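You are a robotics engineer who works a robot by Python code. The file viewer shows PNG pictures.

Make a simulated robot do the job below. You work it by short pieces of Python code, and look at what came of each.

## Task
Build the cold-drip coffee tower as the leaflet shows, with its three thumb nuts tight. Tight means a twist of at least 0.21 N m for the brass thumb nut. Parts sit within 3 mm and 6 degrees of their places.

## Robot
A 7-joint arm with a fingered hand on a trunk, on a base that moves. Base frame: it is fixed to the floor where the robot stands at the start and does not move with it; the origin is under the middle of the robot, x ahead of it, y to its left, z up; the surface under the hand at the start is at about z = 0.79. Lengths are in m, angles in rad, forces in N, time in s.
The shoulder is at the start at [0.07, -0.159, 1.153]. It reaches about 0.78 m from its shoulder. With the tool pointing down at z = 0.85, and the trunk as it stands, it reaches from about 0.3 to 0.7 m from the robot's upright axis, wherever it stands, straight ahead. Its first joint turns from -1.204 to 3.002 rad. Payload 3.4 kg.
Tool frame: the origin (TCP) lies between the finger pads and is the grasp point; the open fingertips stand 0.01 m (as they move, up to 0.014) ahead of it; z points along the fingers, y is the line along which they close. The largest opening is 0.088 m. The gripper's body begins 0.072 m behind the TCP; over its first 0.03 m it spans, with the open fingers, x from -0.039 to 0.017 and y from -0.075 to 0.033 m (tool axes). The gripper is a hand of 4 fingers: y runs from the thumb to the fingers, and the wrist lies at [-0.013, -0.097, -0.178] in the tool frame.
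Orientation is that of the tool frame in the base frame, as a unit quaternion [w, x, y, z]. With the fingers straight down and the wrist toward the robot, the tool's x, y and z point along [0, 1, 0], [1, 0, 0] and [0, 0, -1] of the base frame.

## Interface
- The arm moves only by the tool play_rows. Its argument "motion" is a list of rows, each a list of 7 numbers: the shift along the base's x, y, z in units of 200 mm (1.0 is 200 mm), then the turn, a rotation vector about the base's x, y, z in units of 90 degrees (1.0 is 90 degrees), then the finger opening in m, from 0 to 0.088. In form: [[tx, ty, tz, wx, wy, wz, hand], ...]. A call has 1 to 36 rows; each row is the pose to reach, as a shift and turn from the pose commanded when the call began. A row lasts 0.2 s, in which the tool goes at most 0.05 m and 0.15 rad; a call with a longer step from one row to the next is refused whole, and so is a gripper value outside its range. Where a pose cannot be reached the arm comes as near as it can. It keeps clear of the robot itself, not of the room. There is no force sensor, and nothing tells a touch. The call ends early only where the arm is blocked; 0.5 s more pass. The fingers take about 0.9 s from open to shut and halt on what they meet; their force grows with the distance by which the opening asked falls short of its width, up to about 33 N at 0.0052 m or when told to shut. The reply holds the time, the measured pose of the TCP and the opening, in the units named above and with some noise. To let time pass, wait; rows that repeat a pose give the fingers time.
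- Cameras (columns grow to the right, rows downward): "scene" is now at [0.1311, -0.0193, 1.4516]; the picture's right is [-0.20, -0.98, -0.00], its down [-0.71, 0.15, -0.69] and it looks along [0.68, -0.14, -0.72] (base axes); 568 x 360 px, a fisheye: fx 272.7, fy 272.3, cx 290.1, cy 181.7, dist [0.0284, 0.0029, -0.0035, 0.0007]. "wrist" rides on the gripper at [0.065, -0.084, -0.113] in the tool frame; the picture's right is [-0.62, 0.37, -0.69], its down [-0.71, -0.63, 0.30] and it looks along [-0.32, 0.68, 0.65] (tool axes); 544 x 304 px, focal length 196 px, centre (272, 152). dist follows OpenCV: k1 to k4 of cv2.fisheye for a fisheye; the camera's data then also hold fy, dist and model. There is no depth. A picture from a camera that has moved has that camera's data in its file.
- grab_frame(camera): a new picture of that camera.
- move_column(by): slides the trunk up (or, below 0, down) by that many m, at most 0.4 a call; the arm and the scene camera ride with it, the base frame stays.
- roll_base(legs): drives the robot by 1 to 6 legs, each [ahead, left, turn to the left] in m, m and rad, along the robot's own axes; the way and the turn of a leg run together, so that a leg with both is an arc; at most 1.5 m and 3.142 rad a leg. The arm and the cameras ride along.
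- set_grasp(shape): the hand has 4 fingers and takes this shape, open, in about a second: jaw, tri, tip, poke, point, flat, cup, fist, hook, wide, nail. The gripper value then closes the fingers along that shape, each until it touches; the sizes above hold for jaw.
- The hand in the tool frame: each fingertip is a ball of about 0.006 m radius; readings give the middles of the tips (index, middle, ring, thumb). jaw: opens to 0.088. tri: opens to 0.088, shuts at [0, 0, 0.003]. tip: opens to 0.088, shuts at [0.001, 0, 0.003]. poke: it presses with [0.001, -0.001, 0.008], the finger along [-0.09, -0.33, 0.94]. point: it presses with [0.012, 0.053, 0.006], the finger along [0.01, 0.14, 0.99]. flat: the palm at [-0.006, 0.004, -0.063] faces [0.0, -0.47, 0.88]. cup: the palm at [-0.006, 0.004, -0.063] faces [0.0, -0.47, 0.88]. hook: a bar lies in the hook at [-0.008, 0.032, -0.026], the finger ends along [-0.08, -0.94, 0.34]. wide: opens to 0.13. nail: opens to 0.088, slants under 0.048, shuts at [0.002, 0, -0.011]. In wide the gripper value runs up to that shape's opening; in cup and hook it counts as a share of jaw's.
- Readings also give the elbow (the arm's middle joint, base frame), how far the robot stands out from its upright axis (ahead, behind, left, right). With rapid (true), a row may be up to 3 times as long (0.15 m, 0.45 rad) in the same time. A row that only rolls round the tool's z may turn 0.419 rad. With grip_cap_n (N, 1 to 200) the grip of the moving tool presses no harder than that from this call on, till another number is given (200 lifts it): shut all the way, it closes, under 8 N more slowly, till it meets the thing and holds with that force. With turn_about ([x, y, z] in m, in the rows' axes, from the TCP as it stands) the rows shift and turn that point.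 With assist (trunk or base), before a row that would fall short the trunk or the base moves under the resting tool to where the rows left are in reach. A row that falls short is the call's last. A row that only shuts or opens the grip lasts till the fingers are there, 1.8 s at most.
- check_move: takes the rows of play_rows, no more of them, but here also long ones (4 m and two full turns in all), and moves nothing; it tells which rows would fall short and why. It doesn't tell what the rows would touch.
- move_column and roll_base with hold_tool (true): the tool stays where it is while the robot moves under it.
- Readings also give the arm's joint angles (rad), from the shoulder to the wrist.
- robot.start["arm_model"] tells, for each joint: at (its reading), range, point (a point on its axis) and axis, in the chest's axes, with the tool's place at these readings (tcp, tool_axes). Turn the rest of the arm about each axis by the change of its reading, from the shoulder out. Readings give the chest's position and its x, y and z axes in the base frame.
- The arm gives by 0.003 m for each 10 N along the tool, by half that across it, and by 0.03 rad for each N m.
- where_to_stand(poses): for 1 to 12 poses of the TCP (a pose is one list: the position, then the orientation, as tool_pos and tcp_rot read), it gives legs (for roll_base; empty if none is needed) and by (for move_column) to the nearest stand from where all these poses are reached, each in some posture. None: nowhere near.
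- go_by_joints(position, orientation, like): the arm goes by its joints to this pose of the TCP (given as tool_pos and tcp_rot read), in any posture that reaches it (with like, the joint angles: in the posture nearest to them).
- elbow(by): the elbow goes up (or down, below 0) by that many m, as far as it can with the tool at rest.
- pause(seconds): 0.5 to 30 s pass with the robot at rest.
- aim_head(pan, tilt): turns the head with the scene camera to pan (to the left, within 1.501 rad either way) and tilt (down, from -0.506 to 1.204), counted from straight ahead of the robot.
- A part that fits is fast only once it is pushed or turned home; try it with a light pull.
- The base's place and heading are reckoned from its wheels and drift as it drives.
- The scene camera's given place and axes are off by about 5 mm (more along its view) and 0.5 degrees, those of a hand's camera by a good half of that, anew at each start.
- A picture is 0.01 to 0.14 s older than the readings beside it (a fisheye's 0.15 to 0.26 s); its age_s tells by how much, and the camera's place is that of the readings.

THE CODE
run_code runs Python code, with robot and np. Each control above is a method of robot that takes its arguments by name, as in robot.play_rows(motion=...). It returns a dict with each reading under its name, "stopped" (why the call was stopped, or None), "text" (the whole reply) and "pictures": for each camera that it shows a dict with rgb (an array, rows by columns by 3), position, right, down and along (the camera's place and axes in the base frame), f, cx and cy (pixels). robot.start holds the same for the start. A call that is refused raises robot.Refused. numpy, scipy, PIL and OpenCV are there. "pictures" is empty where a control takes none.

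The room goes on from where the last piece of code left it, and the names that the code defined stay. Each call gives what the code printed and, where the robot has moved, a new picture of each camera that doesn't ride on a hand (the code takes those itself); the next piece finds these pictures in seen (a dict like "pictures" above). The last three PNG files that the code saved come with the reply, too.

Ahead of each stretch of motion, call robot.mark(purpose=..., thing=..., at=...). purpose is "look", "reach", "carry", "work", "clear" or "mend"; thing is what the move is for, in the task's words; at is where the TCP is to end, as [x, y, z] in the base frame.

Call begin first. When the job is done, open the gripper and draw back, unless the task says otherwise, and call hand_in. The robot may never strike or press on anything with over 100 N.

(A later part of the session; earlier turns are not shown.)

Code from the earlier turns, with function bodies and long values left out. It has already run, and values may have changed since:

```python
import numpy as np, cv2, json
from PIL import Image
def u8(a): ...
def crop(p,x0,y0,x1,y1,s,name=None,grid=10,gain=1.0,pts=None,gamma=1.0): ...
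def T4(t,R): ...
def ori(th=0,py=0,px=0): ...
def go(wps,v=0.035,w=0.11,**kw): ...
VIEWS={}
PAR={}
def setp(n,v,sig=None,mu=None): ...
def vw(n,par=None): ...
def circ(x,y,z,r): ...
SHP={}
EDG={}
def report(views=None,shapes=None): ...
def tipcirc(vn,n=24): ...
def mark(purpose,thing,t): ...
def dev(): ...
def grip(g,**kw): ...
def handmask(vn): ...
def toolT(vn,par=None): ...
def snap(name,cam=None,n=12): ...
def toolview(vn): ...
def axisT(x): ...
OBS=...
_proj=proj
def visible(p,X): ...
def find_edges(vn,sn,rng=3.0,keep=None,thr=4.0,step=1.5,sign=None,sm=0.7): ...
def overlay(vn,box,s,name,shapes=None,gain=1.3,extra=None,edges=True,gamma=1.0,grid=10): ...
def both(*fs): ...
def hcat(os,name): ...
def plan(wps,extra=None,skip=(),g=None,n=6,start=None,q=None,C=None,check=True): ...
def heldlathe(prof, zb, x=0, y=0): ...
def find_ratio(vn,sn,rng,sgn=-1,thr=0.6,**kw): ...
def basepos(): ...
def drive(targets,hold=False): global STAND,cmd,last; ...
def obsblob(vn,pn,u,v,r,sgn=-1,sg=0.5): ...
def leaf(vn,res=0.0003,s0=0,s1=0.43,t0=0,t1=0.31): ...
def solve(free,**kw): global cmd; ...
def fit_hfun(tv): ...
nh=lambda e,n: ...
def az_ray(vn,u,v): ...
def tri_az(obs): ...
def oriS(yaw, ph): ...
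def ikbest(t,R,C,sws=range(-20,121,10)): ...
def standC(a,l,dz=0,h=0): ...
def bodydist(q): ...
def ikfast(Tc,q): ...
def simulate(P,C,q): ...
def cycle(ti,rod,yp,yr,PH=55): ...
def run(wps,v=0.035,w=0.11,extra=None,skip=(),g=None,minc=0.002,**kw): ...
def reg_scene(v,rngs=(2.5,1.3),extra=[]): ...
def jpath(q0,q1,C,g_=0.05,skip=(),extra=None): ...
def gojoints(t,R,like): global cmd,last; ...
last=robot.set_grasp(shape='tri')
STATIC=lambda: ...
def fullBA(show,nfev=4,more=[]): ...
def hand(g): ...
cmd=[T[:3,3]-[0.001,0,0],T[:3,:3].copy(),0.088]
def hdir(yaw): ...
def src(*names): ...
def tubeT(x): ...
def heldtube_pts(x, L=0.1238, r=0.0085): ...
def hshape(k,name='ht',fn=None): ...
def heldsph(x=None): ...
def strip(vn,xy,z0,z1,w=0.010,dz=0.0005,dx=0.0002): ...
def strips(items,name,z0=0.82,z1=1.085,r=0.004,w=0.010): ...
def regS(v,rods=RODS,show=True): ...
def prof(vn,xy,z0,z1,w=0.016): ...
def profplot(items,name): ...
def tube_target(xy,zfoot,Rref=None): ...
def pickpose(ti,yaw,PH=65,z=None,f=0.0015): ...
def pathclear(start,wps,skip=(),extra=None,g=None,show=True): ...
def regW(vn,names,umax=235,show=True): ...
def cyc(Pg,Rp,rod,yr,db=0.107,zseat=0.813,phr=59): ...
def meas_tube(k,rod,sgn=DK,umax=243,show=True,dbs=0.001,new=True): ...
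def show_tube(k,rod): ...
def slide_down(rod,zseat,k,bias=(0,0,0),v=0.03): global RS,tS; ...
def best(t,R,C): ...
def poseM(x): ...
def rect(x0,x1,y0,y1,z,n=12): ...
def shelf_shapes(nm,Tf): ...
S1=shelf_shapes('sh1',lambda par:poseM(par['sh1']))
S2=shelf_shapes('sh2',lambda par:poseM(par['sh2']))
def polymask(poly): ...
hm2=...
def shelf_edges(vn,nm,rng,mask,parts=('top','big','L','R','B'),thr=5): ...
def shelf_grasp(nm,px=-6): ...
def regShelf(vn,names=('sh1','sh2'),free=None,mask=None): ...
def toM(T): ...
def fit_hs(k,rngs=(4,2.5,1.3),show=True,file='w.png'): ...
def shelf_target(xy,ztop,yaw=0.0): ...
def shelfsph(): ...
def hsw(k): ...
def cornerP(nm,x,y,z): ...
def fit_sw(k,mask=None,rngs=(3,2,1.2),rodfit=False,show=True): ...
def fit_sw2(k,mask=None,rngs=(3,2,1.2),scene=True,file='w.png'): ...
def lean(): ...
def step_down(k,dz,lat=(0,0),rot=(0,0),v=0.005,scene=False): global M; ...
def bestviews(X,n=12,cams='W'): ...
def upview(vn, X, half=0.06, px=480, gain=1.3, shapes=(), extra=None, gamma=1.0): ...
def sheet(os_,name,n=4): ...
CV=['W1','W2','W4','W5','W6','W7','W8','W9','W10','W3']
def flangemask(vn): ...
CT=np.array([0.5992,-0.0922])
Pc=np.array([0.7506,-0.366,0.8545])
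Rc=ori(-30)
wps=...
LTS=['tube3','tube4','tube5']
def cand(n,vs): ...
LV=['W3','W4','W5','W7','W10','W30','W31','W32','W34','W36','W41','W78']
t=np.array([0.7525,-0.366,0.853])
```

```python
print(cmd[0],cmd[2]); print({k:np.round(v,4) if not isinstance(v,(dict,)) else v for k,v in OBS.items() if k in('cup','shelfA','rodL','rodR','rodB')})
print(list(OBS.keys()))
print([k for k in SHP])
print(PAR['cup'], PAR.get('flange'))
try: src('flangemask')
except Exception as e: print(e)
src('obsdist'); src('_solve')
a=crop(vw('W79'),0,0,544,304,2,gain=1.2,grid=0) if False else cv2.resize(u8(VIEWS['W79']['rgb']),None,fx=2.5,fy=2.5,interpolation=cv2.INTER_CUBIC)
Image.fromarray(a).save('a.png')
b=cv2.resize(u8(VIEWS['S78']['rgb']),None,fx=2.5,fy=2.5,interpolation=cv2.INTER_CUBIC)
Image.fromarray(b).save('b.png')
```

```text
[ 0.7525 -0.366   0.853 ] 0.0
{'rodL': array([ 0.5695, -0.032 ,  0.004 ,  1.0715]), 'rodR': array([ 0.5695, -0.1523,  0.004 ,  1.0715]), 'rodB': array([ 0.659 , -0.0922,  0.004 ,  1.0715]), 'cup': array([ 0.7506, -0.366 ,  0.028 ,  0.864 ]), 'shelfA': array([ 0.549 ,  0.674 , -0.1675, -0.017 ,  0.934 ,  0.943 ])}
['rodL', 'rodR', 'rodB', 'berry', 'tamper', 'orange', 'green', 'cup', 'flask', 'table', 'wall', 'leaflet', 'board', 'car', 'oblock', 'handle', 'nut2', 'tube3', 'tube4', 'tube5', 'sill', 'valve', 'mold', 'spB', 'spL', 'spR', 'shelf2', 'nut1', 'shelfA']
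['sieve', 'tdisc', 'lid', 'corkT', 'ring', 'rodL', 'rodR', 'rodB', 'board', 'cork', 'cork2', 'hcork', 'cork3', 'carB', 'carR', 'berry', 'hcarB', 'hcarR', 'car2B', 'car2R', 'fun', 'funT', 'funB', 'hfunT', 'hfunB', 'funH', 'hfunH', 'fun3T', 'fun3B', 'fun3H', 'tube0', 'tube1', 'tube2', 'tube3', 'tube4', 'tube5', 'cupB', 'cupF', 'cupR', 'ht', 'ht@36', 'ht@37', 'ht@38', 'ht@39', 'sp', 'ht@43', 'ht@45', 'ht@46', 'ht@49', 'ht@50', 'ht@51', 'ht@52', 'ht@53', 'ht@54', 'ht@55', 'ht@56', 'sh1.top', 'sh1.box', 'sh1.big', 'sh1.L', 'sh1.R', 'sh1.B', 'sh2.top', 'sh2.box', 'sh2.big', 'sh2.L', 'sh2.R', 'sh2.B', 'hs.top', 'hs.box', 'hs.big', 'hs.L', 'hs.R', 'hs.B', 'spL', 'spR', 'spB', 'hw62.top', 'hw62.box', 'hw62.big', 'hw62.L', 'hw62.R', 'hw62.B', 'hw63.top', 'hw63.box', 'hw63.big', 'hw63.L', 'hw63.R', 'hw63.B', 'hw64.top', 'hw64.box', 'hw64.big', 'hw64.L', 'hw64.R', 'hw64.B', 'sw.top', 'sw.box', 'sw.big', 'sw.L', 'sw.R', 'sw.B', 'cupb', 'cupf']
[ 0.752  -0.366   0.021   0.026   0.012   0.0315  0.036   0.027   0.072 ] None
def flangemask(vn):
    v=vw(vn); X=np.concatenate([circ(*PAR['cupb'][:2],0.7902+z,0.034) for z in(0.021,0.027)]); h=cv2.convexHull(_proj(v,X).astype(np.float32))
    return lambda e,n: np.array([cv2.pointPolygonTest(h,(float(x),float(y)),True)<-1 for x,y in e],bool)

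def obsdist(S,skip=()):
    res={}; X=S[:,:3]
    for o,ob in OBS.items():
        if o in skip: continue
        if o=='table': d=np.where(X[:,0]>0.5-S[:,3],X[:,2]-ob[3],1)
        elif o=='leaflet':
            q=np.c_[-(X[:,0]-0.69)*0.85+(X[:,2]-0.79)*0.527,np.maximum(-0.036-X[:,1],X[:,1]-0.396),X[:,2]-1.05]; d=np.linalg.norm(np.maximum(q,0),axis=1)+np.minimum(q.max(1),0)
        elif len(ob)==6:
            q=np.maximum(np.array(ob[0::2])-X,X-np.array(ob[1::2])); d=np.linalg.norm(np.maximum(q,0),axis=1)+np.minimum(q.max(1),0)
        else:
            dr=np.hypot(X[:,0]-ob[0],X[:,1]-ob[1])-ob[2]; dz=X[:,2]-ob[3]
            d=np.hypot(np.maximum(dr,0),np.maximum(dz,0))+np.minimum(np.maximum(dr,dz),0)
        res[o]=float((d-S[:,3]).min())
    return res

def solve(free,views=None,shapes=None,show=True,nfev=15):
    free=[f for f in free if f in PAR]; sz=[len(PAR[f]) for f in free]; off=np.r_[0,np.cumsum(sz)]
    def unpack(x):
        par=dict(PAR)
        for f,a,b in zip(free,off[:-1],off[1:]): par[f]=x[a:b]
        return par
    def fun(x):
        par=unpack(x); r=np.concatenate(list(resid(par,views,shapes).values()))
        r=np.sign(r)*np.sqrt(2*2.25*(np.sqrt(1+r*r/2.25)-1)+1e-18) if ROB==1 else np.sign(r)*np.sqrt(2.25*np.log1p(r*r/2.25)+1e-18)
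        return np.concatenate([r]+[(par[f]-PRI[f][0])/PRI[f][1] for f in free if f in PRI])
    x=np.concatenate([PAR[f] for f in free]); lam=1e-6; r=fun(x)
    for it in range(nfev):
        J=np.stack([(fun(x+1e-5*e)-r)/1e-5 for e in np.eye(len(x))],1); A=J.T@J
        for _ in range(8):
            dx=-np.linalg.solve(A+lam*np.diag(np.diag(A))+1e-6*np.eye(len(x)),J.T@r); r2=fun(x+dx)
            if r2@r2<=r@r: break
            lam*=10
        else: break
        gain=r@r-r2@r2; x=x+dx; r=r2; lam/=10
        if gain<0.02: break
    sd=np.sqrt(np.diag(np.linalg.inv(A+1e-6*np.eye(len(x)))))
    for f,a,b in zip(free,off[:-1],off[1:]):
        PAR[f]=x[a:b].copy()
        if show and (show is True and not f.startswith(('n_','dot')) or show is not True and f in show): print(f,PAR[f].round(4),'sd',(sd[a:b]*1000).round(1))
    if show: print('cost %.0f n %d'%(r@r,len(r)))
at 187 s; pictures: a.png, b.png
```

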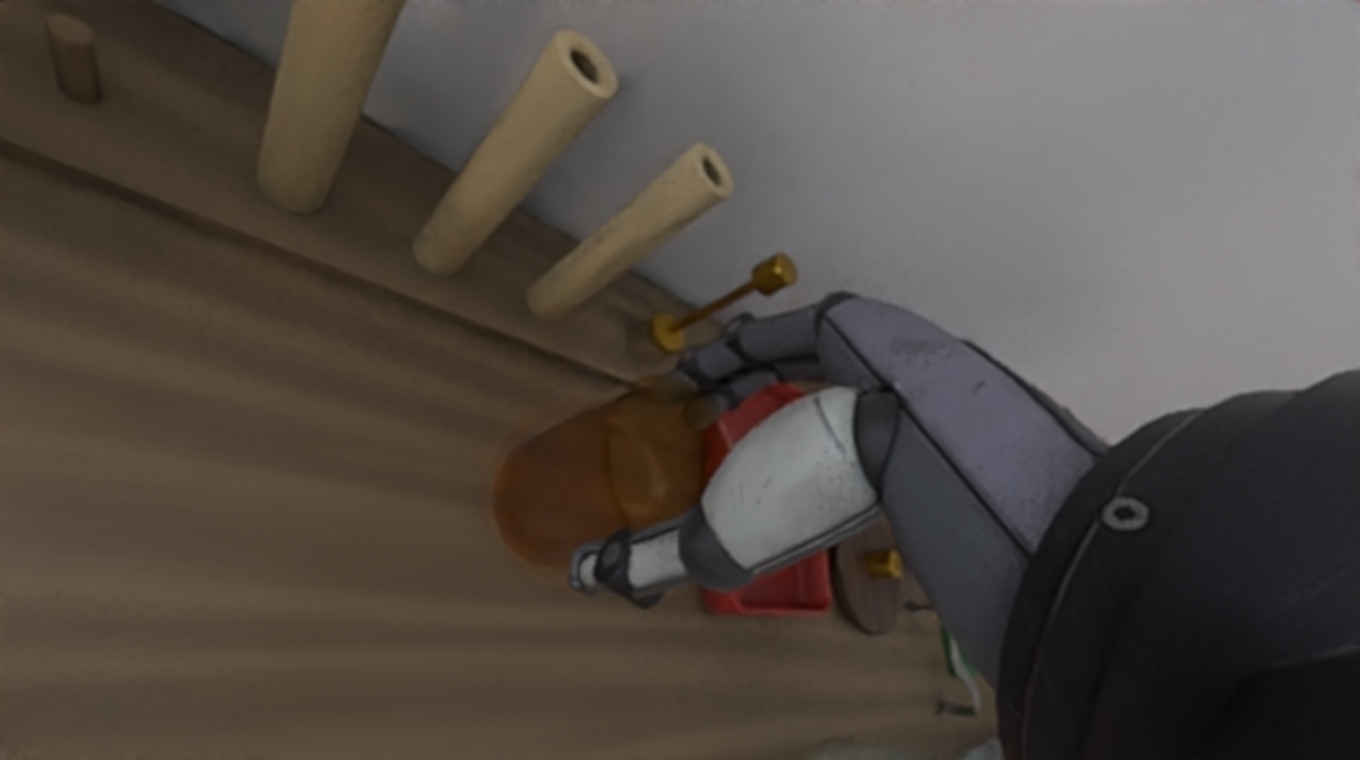

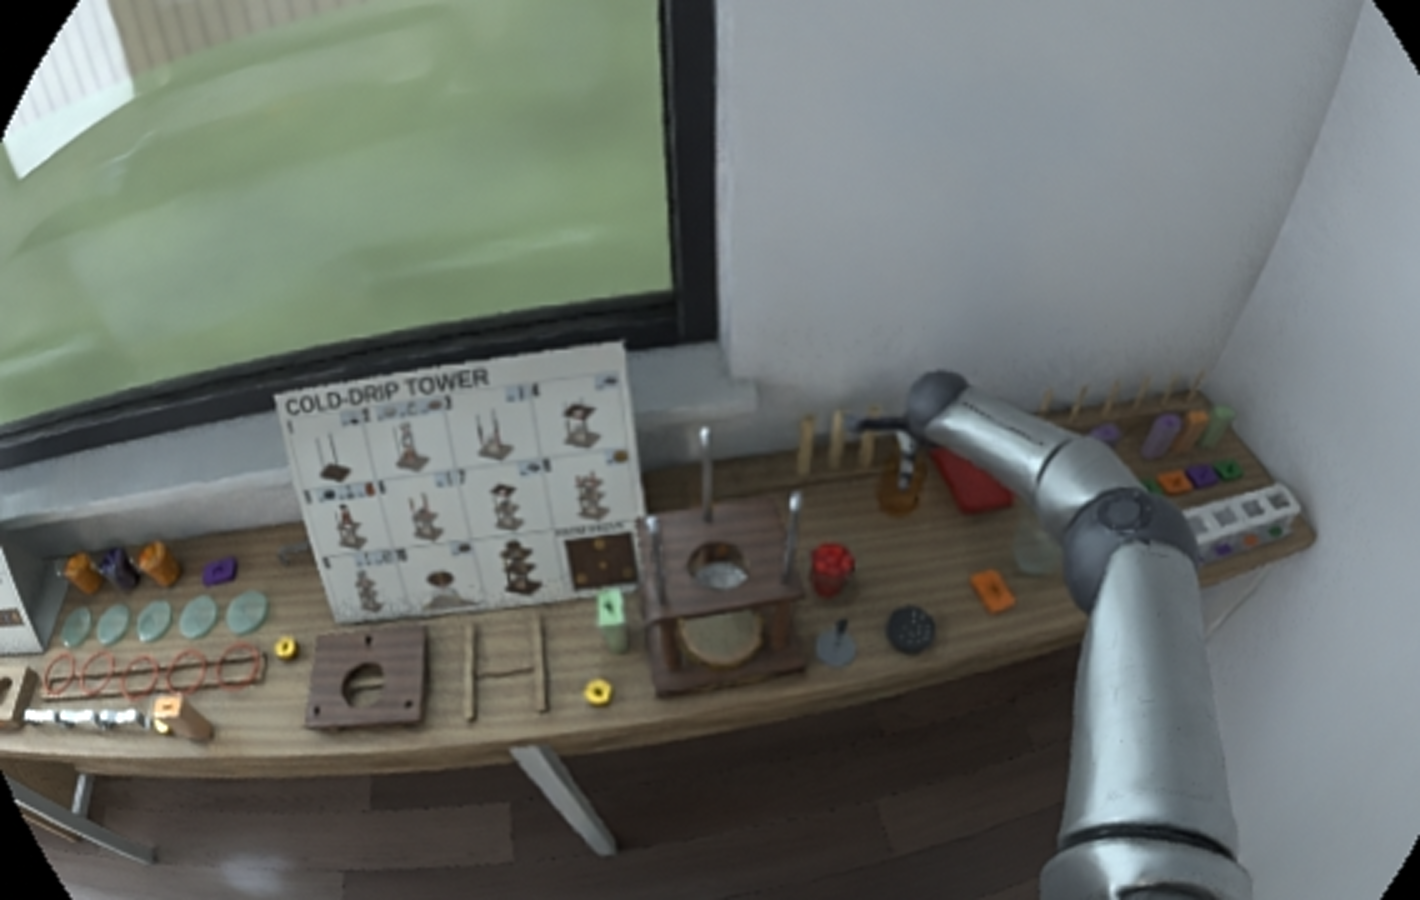

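```python
OBS.pop('cup',None)
cupS=heldlathe([(0.0275,0),(0.035,0.027),(0.0275,0.05)],0.064,0,-0.003)
Rq=ori(-33)
w1=[(cmd[0]+[0,0,0.03],cmd[1],0.0),(np.array([0.735,-0.33,1.00]),ori(-31),0.0)]
w2=[(np.array([0.67,-0.20,1.125]),ori(-32),0.0),(np.array([0.612,-0.108,1.14]),Rq,0.0),(np.array([0.602,-0.094,1.10]),Rq,0.0),(np.array([0.602,-0.094,1.025]),Rq,0.0)]
plan(w1+w2,cupS,g=0.057)
pathclear(cmd,w1+w2,extra=cupS,g=0.057,skip=('table',));
```

```text
[('held/table', 2.4), ('fing/rodB', 13.8), ('held/shelfA', 16.0), ('held/rodB', 18.0), ('fing/valve', 27.4), ('held/rodR', 27.8)] | margin [0.79 1.01 1.37 0.59 1.46 0.47 0.75] | q [ 2.    0.61  1.08  1.93  1.19  1.42 -1.22] sw 66 | every row is in reach
[('fing/valve', 27), ('fing/valve', 32), ('fing/tube5', 40), ('held/tube5', 43), ('held/tube5', 49), ('held/tube5', 59), ('held/tube5', 72), ('held/tube4', 88), ('held/tube4', 104), ('fing/wall', 113), ('held/shelfA', 108), ('held/shelfA', 105), ('held/shelfA', 106), ('held/rodR', 96), ('held/rodB', 77), ('held/rodB', 58), ('held/rodB', 43), ('held/rodB', 27), ('held/rodB', 18), ('held/rodB', 21), ('held/rodB', 22), ('held/rodB', 21), ('fing/rodB', 18), ('fing/rodB', 14), ('fing/rodB', 14)]
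at 187 s; pictures: scene
```

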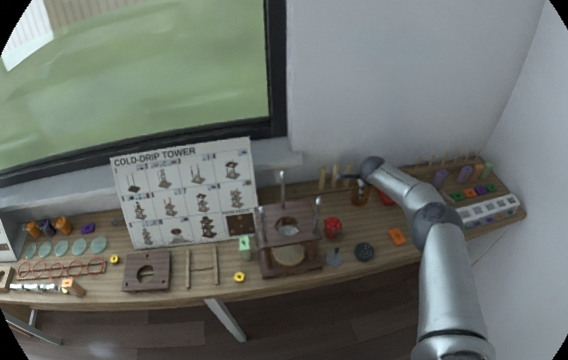

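```python
mark('carry','amber cup',[0.602,-0.094,0.982])
run(w1,extra=cupS,g=0.057)
snap('W80'); snap('S80')
print(last['fingertips'])
a=cv2.resize(u8(VIEWS['W80']['rgb']*1.3),None,fx=2.5,fy=2.5,interpolation=cv2.INTER_CUBIC); Image.fromarray(a).save('a.png')
X=toolT('W80')[:3,3]-[0,0,0.03]
sheet([upview('W80',X,0.06,600),upview('S80',X,0.06,600)],'b.png',2)
```

```text
[('held/table', 2.3), ('fing/valve', 27.4), ('fing/tube5', 34.8), ('held/tube5', 40.2), ('held/valve', 47.7), ('palm/tube5', 51.3)] | margin [1.16 1.02 1.47 0.64 1.46 1.06 0.75] | q [ 1.81  0.82  1.06  1.18  1.28  0.95 -2.06] sw 69 | 
t 188.9 pos [ 0.7366 -0.33    1.0018] err mm [1.6 0.  1.8] mrad [-3. -3.  2.] open 0.0504 stopped None
  actual [ 0.7357 -0.3308  1.0009] dev mm [ 0.7 -0.8  0.9] mrad [-2.8  0.   1.6]
[[0.0078, 0.0274, 0.0028], [-0.0068, 0.0287, 0.0019], [-0.0208, -0.0046, -0.0552], [0.0, -0.0353, 0.003]]
at 189 s; pictures: scene, a.png, b.png
```

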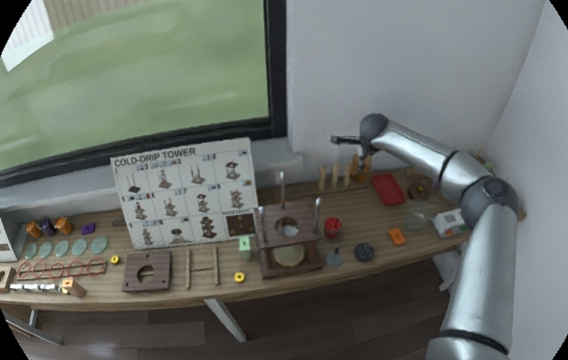

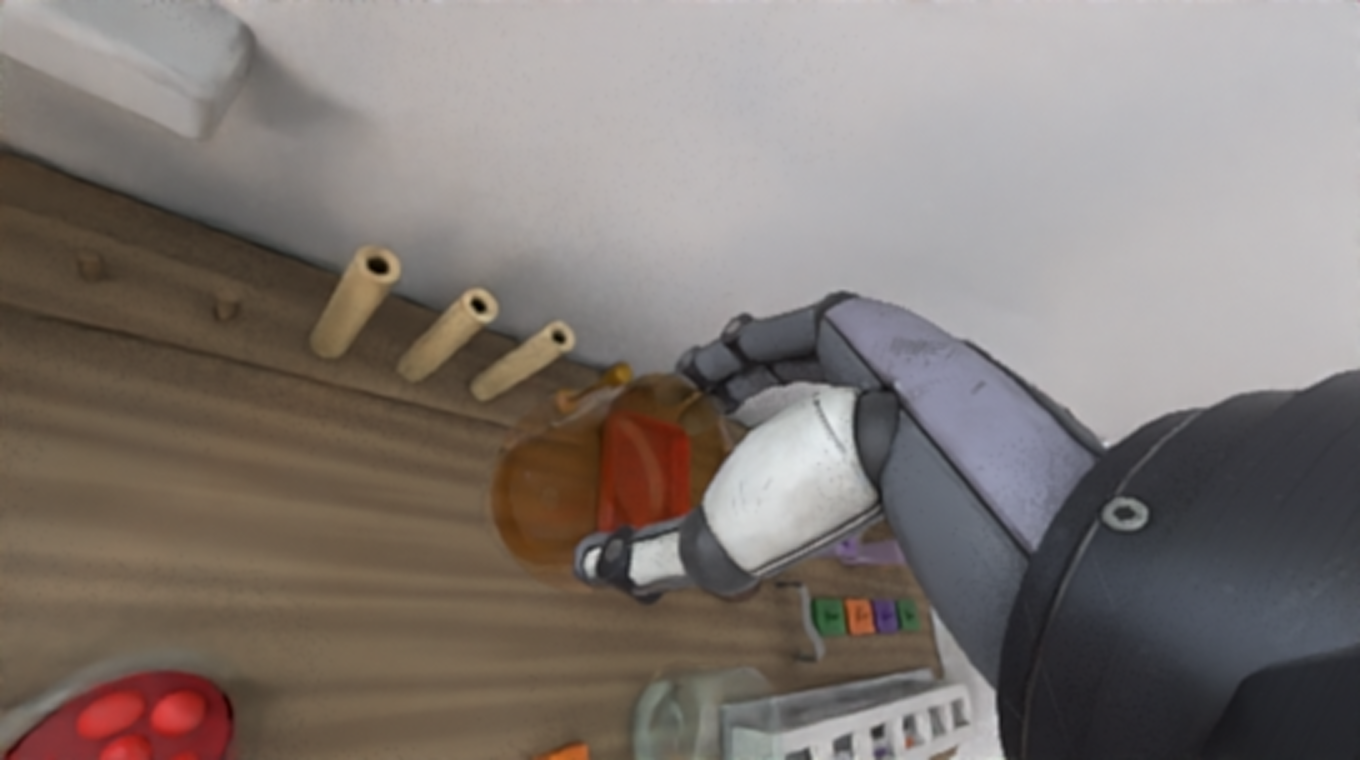

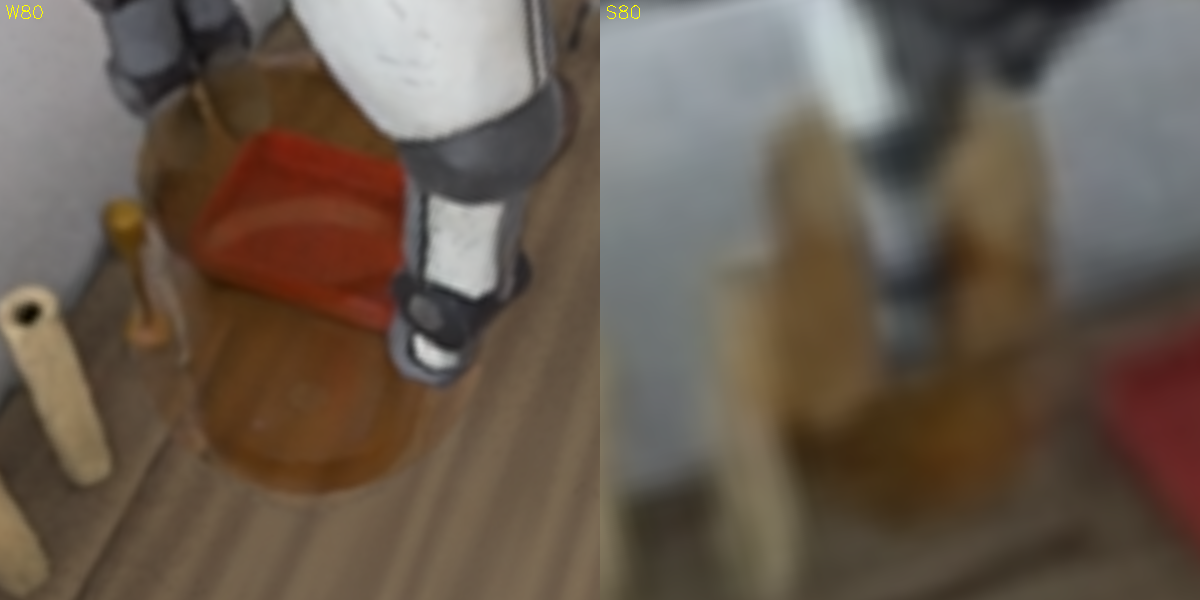

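```python
print(PAR['cupb'],PAR['cupf']); 
import inspect
for k in ('cupb','cupf'): 
    X=SHP[k][1](PAR); print(k,SHP[k][0],X.min(0).round(4),X.max(0).round(4))
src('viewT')
o1=crop(vw('W79'),185,135,305,245,8,gain=1.8,grid=10); o2=crop(vw('W80'),185,135,305,245,8,gain=1.6,grid=10)
hcat([o1,o2],'a.png')
```

```text
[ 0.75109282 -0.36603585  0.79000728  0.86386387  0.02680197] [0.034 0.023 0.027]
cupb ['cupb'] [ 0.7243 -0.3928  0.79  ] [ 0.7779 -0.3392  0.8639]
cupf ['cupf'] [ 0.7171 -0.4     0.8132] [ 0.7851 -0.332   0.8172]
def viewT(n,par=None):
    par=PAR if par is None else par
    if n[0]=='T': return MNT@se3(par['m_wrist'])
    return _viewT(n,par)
at 189 s; pictures: a.png
```

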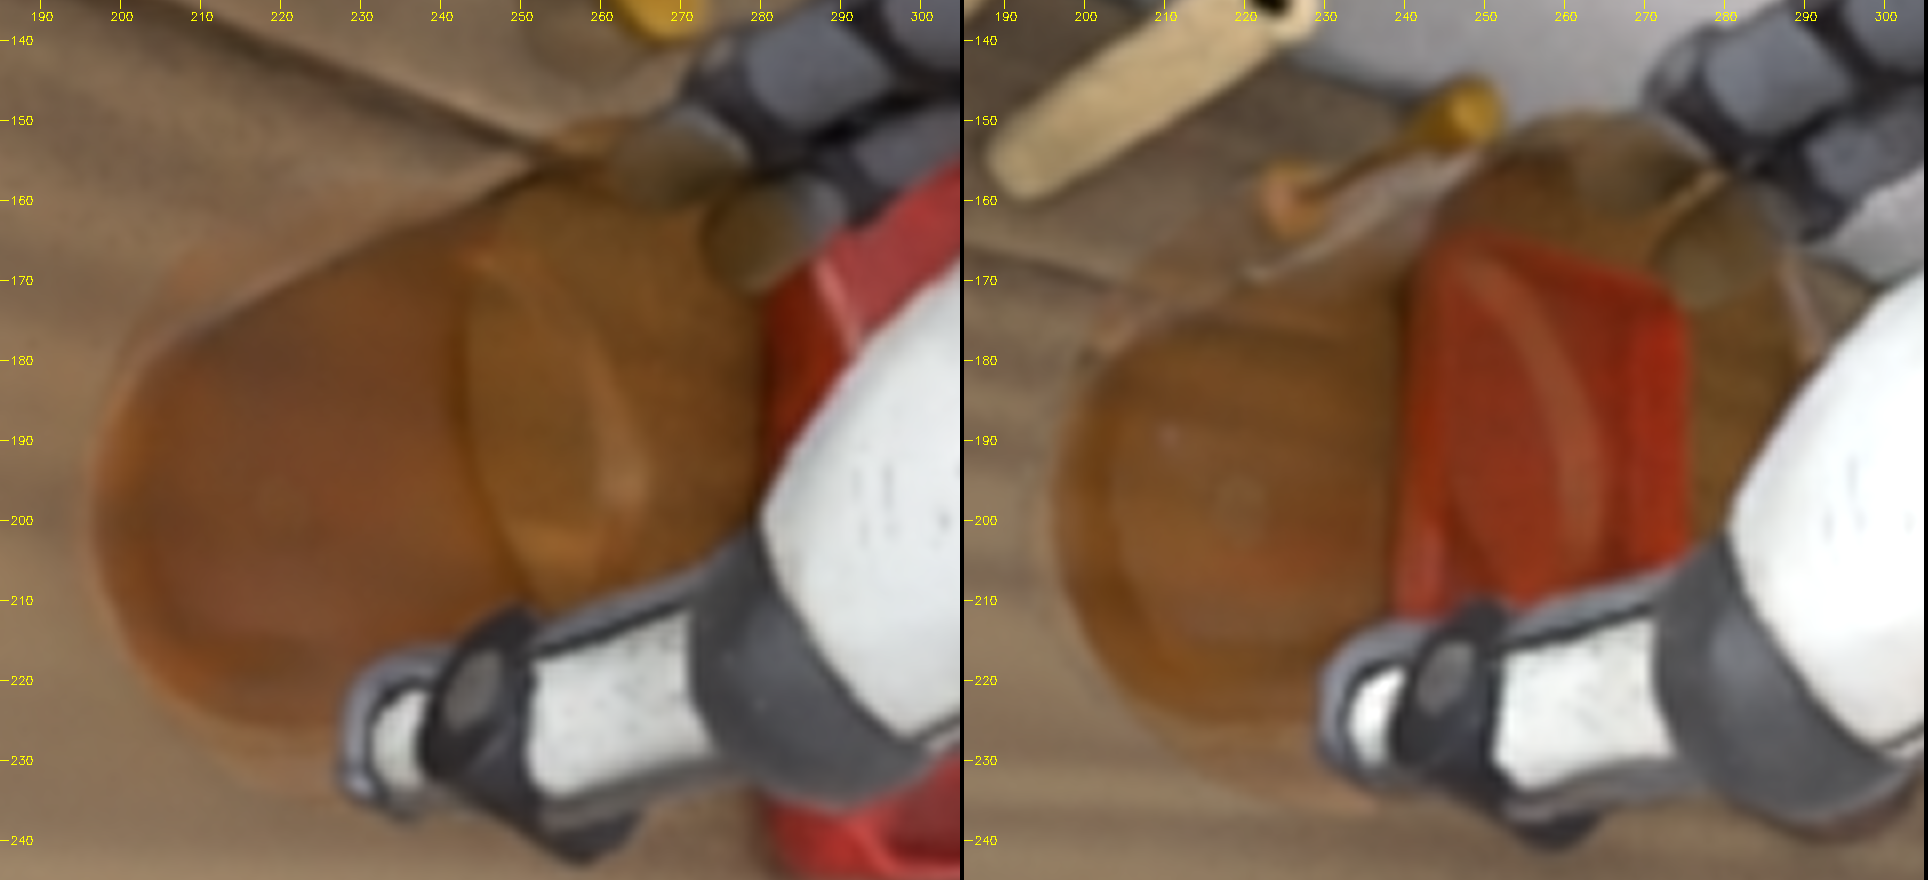

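```python
setp('hc',[0,-0.0035,0.064,0,0],[.003,.003,.002,.06,.06]); setp('cupd',[0.0268,0.074,0.034,0.023,0.027],[.0005,.001,.001,.0015,.0015])
def hcT(par): return axisT(par['hc'])@T4(np.zeros(3),np.diag([1.,-1,-1]))
def cupbody(par): d=par['cupd']; return np.r_[circ(0,0,0,d[0]),circ(0,0,d[1],d[0])]
def cupfl(par): d=par['cupd']; return np.r_[circ(0,0,d[3],d[2]),circ(0,0,d[4],d[2])]
def xfp(T,X): return X@T[:3,:3].T+T[:3,3]
SHP['hcb']=(['hc','cupd'],lambda par:xfp(hcT(par),cupbody(par))); SHP['hcf']=(['hc','cupd'],lambda par:xfp(hcT(par),cupfl(par)))
toolview('W80'); toolview('W79')
hcat([overlay(v,(185,135,305,245),8,None,shapes=['hcb','hcf'],gain=1.7) for v in('T79','T80')],'a.png')
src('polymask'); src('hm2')
```

```text
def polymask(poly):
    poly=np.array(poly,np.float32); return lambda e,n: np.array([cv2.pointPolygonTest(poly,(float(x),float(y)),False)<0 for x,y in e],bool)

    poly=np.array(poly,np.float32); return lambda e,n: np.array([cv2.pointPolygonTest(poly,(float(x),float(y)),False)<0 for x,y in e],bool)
at 189 s; pictures: a.png
```

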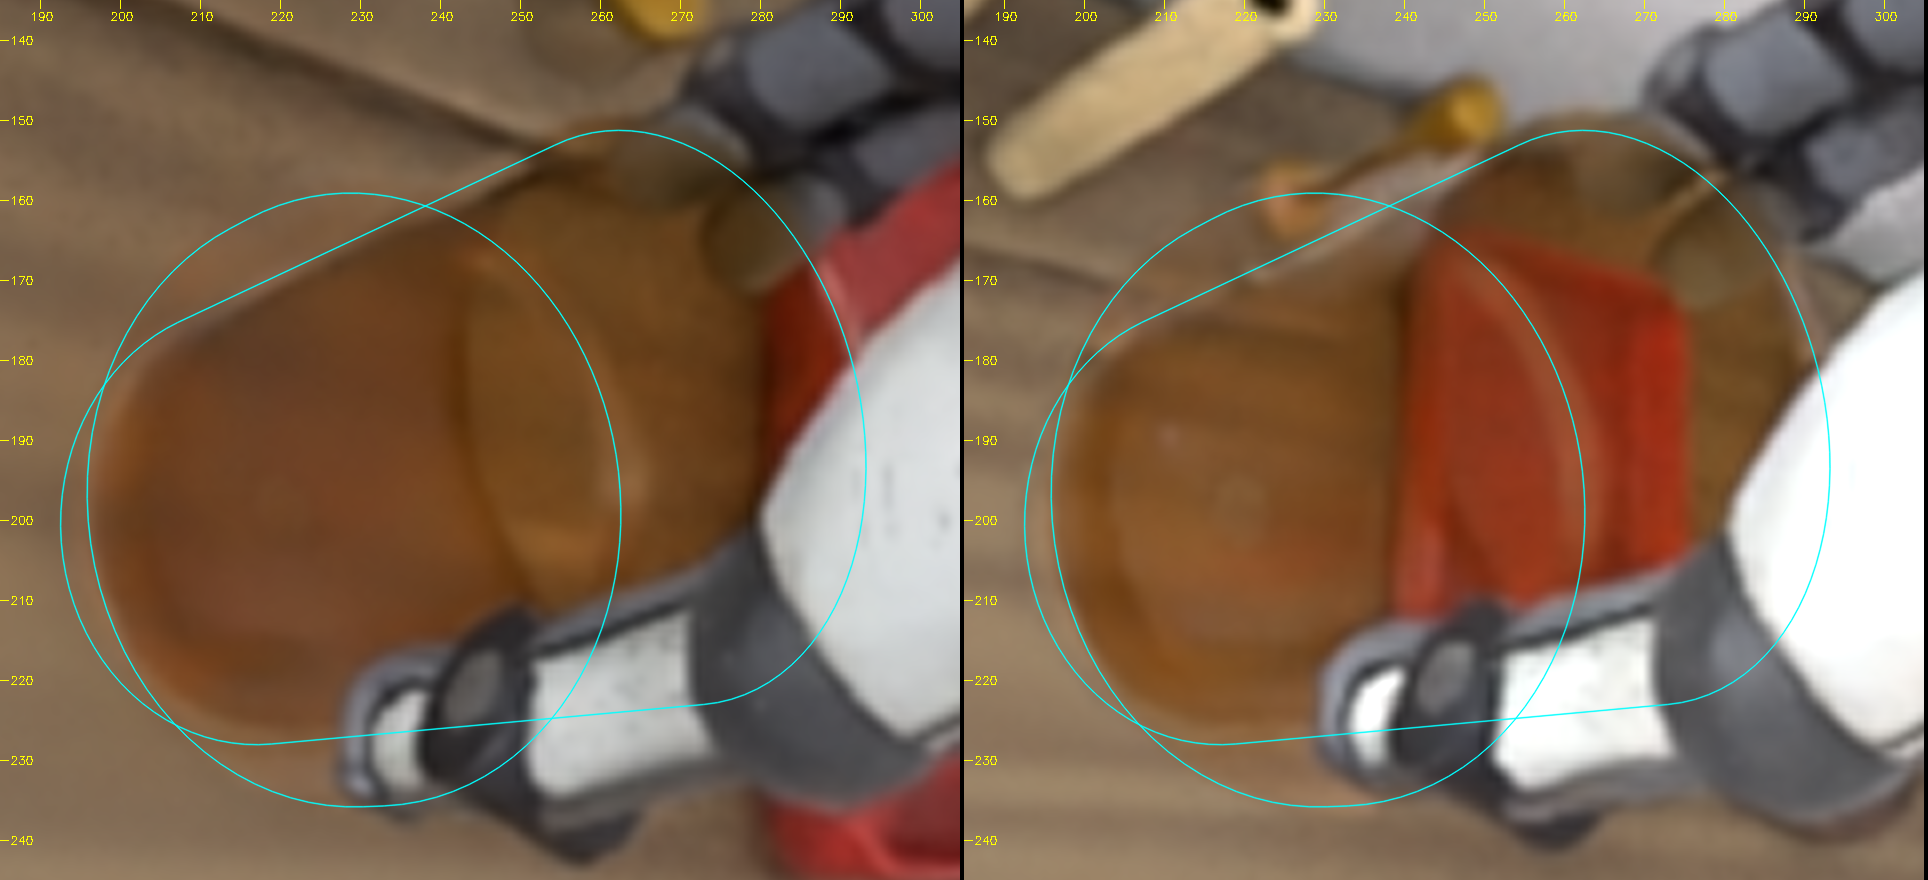

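```python
Rq=ori(-33); off=Rq@np.array([0,-0.0035,0]); tc=np.array([CT[0],CT[1],0])-off; print(tc)
w2=[(np.array([0.67,-0.20,1.125]),ori(-32),0.0),(np.array([0.610,-0.110,1.14]),Rq,0.0),(tc+[0,0,1.10],Rq,0.0),(tc+[0,0,1.018],Rq,0.0)]
run(w2,extra=cupS,g=0.052)
snap('W81'); snap('S81'); toolview('W81')
print(last['fingertips'])
a=cv2.resize(u8(VIEWS['W81']['rgb']*1.3),None,fx=2.5,fy=2.5,interpolation=cv2.INTER_CUBIC); Image.fromarray(a).save('a.png')
X=np.array([CT[0],CT[1],0.96])
sheet([upview('W81',X,0.08,800),upview('S81',X,0.08,800)],'b.png',2)
```

```text
[ 0.60213535 -0.09410624  0.        ]
[('held/shelfA', 9.0), ('fing/rodB', 13.9), ('held/rodB', 20.2), ('held/rodR', 24.6), ('palm/rodB', 25.9), ('palm/rodR', 27.1)] | margin [0.82 1.01 1.33 0.59 1.49 0.44 0.95] | q [ 1.95  0.61  1.1   1.92  1.15  1.43 -1.21] sw 68 | 
t 192.1 pos [ 0.6029 -0.0928  1.0183] err mm [0.8 1.3 0.3] mrad [-1.  4. -4.] open 0.0503 stopped None
  actual [ 0.6025 -0.0932  1.0175] dev mm [ 0.4  0.9 -0.5] mrad [ 0.2  2.2 -3.1]
[[0.0078, 0.0274, 0.0028], [-0.0068, 0.0287, 0.0019], [-0.0204, -0.0029, -0.0555], [0.0, -0.0353, 0.003]]
at 192 s; pictures: scene, a.png, b.png
```

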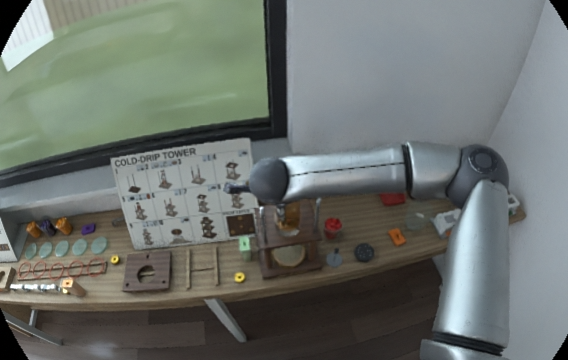

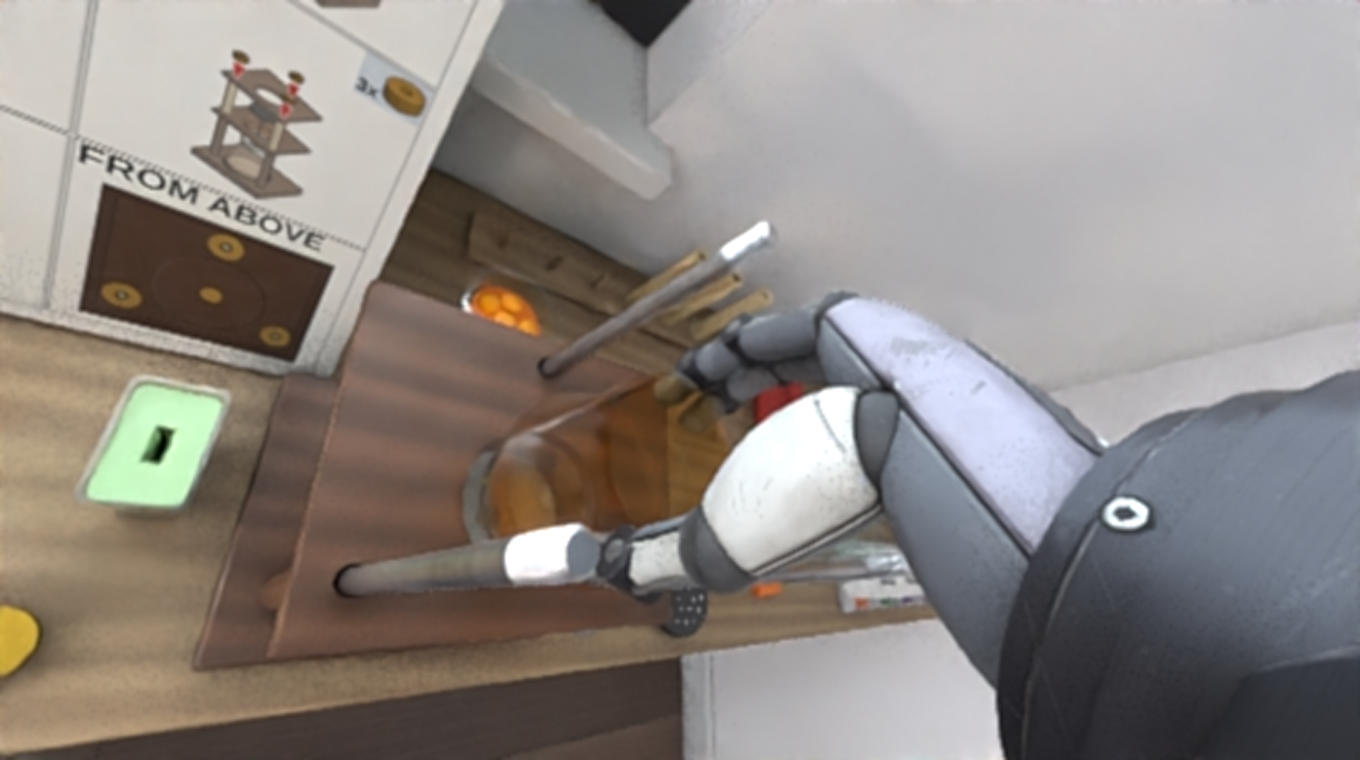

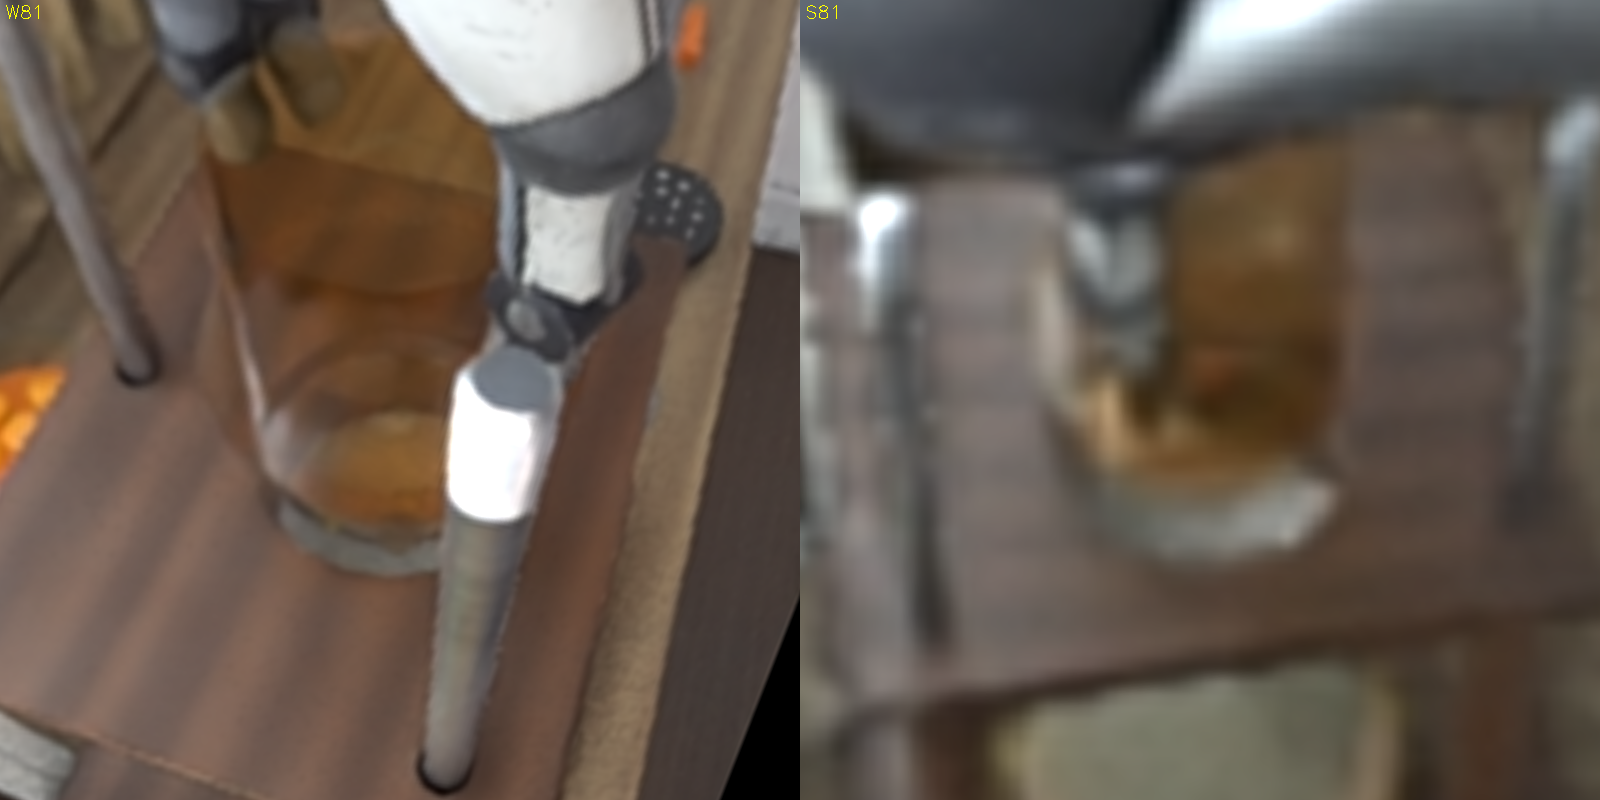

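```python
print(PAR['sw'],PAR['rodL'],PAR['rodB'],PAR['rodR'])
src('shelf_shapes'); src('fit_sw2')
def hw(name,vn,fn):  # tool shape -> world
    SHP[name]=([],lambda par:xfp(toolT(vn,par),fn(par)))
hw('wcb','W81',SHP['hcb'][1]); hw('wcf','W81',SHP['hcf'][1]); hw('wc0','W81',lambda par:xfp(hcT(par),circ(0,0,0,par['cupd'][0])))
o=overlay('W81',(100,80,320,270),7,None,shapes=['sw.top','sw.big','sw.L','sw.B','rodL','rodB','wc0'],gain=1.7)
Image.fromarray(o).save('a.png')
o=overlay('S81',(250,180,330,260),14,None,shapes=['sw.top','sw.big','rodL','rodR','wc0','wcb'],gain=1.7)
Image.fromarray(o).save('b.png')
```

```text
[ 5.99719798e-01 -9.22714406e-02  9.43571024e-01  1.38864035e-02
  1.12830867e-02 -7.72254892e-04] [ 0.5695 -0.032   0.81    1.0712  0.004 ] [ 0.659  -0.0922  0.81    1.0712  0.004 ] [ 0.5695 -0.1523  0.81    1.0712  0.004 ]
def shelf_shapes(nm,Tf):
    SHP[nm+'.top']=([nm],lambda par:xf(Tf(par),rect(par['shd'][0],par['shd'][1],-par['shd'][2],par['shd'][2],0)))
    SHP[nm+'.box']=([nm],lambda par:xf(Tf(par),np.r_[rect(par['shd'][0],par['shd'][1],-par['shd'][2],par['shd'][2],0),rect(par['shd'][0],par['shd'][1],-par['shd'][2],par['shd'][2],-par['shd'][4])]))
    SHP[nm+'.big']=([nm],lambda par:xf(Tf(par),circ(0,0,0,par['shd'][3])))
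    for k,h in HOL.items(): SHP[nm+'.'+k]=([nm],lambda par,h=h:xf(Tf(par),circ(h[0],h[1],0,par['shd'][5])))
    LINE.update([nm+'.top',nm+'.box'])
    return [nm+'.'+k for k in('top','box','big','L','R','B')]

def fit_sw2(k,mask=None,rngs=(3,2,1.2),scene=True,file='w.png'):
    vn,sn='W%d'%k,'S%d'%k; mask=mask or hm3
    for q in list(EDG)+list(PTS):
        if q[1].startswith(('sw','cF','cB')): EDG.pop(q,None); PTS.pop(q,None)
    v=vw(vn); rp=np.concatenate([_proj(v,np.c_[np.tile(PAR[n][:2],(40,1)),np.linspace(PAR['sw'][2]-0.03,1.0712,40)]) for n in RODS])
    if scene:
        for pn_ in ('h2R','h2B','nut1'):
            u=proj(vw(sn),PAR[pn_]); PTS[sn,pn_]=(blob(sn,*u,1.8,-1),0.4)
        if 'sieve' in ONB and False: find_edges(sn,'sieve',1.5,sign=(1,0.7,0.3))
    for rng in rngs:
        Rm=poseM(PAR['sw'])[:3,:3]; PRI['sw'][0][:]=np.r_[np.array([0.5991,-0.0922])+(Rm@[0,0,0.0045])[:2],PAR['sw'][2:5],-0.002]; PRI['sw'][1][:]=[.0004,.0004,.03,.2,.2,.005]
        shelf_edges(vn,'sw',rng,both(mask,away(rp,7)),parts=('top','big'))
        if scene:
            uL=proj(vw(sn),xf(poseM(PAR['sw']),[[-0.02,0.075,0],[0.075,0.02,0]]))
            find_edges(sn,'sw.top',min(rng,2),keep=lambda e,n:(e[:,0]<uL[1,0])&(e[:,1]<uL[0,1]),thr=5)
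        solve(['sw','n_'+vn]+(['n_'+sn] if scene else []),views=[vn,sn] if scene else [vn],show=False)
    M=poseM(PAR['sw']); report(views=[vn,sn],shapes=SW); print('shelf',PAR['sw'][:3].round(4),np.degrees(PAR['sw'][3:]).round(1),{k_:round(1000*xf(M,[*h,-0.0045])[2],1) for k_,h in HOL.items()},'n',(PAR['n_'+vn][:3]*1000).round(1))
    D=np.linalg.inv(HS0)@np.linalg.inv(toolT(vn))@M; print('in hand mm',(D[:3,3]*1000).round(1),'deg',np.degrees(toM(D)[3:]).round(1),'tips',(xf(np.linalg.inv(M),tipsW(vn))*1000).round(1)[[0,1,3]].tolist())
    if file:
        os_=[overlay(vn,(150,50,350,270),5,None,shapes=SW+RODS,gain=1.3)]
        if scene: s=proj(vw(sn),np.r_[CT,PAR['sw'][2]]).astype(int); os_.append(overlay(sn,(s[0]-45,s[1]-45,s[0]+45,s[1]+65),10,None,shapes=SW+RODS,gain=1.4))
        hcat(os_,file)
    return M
at 192 s; pictures: a.png, b.png
```

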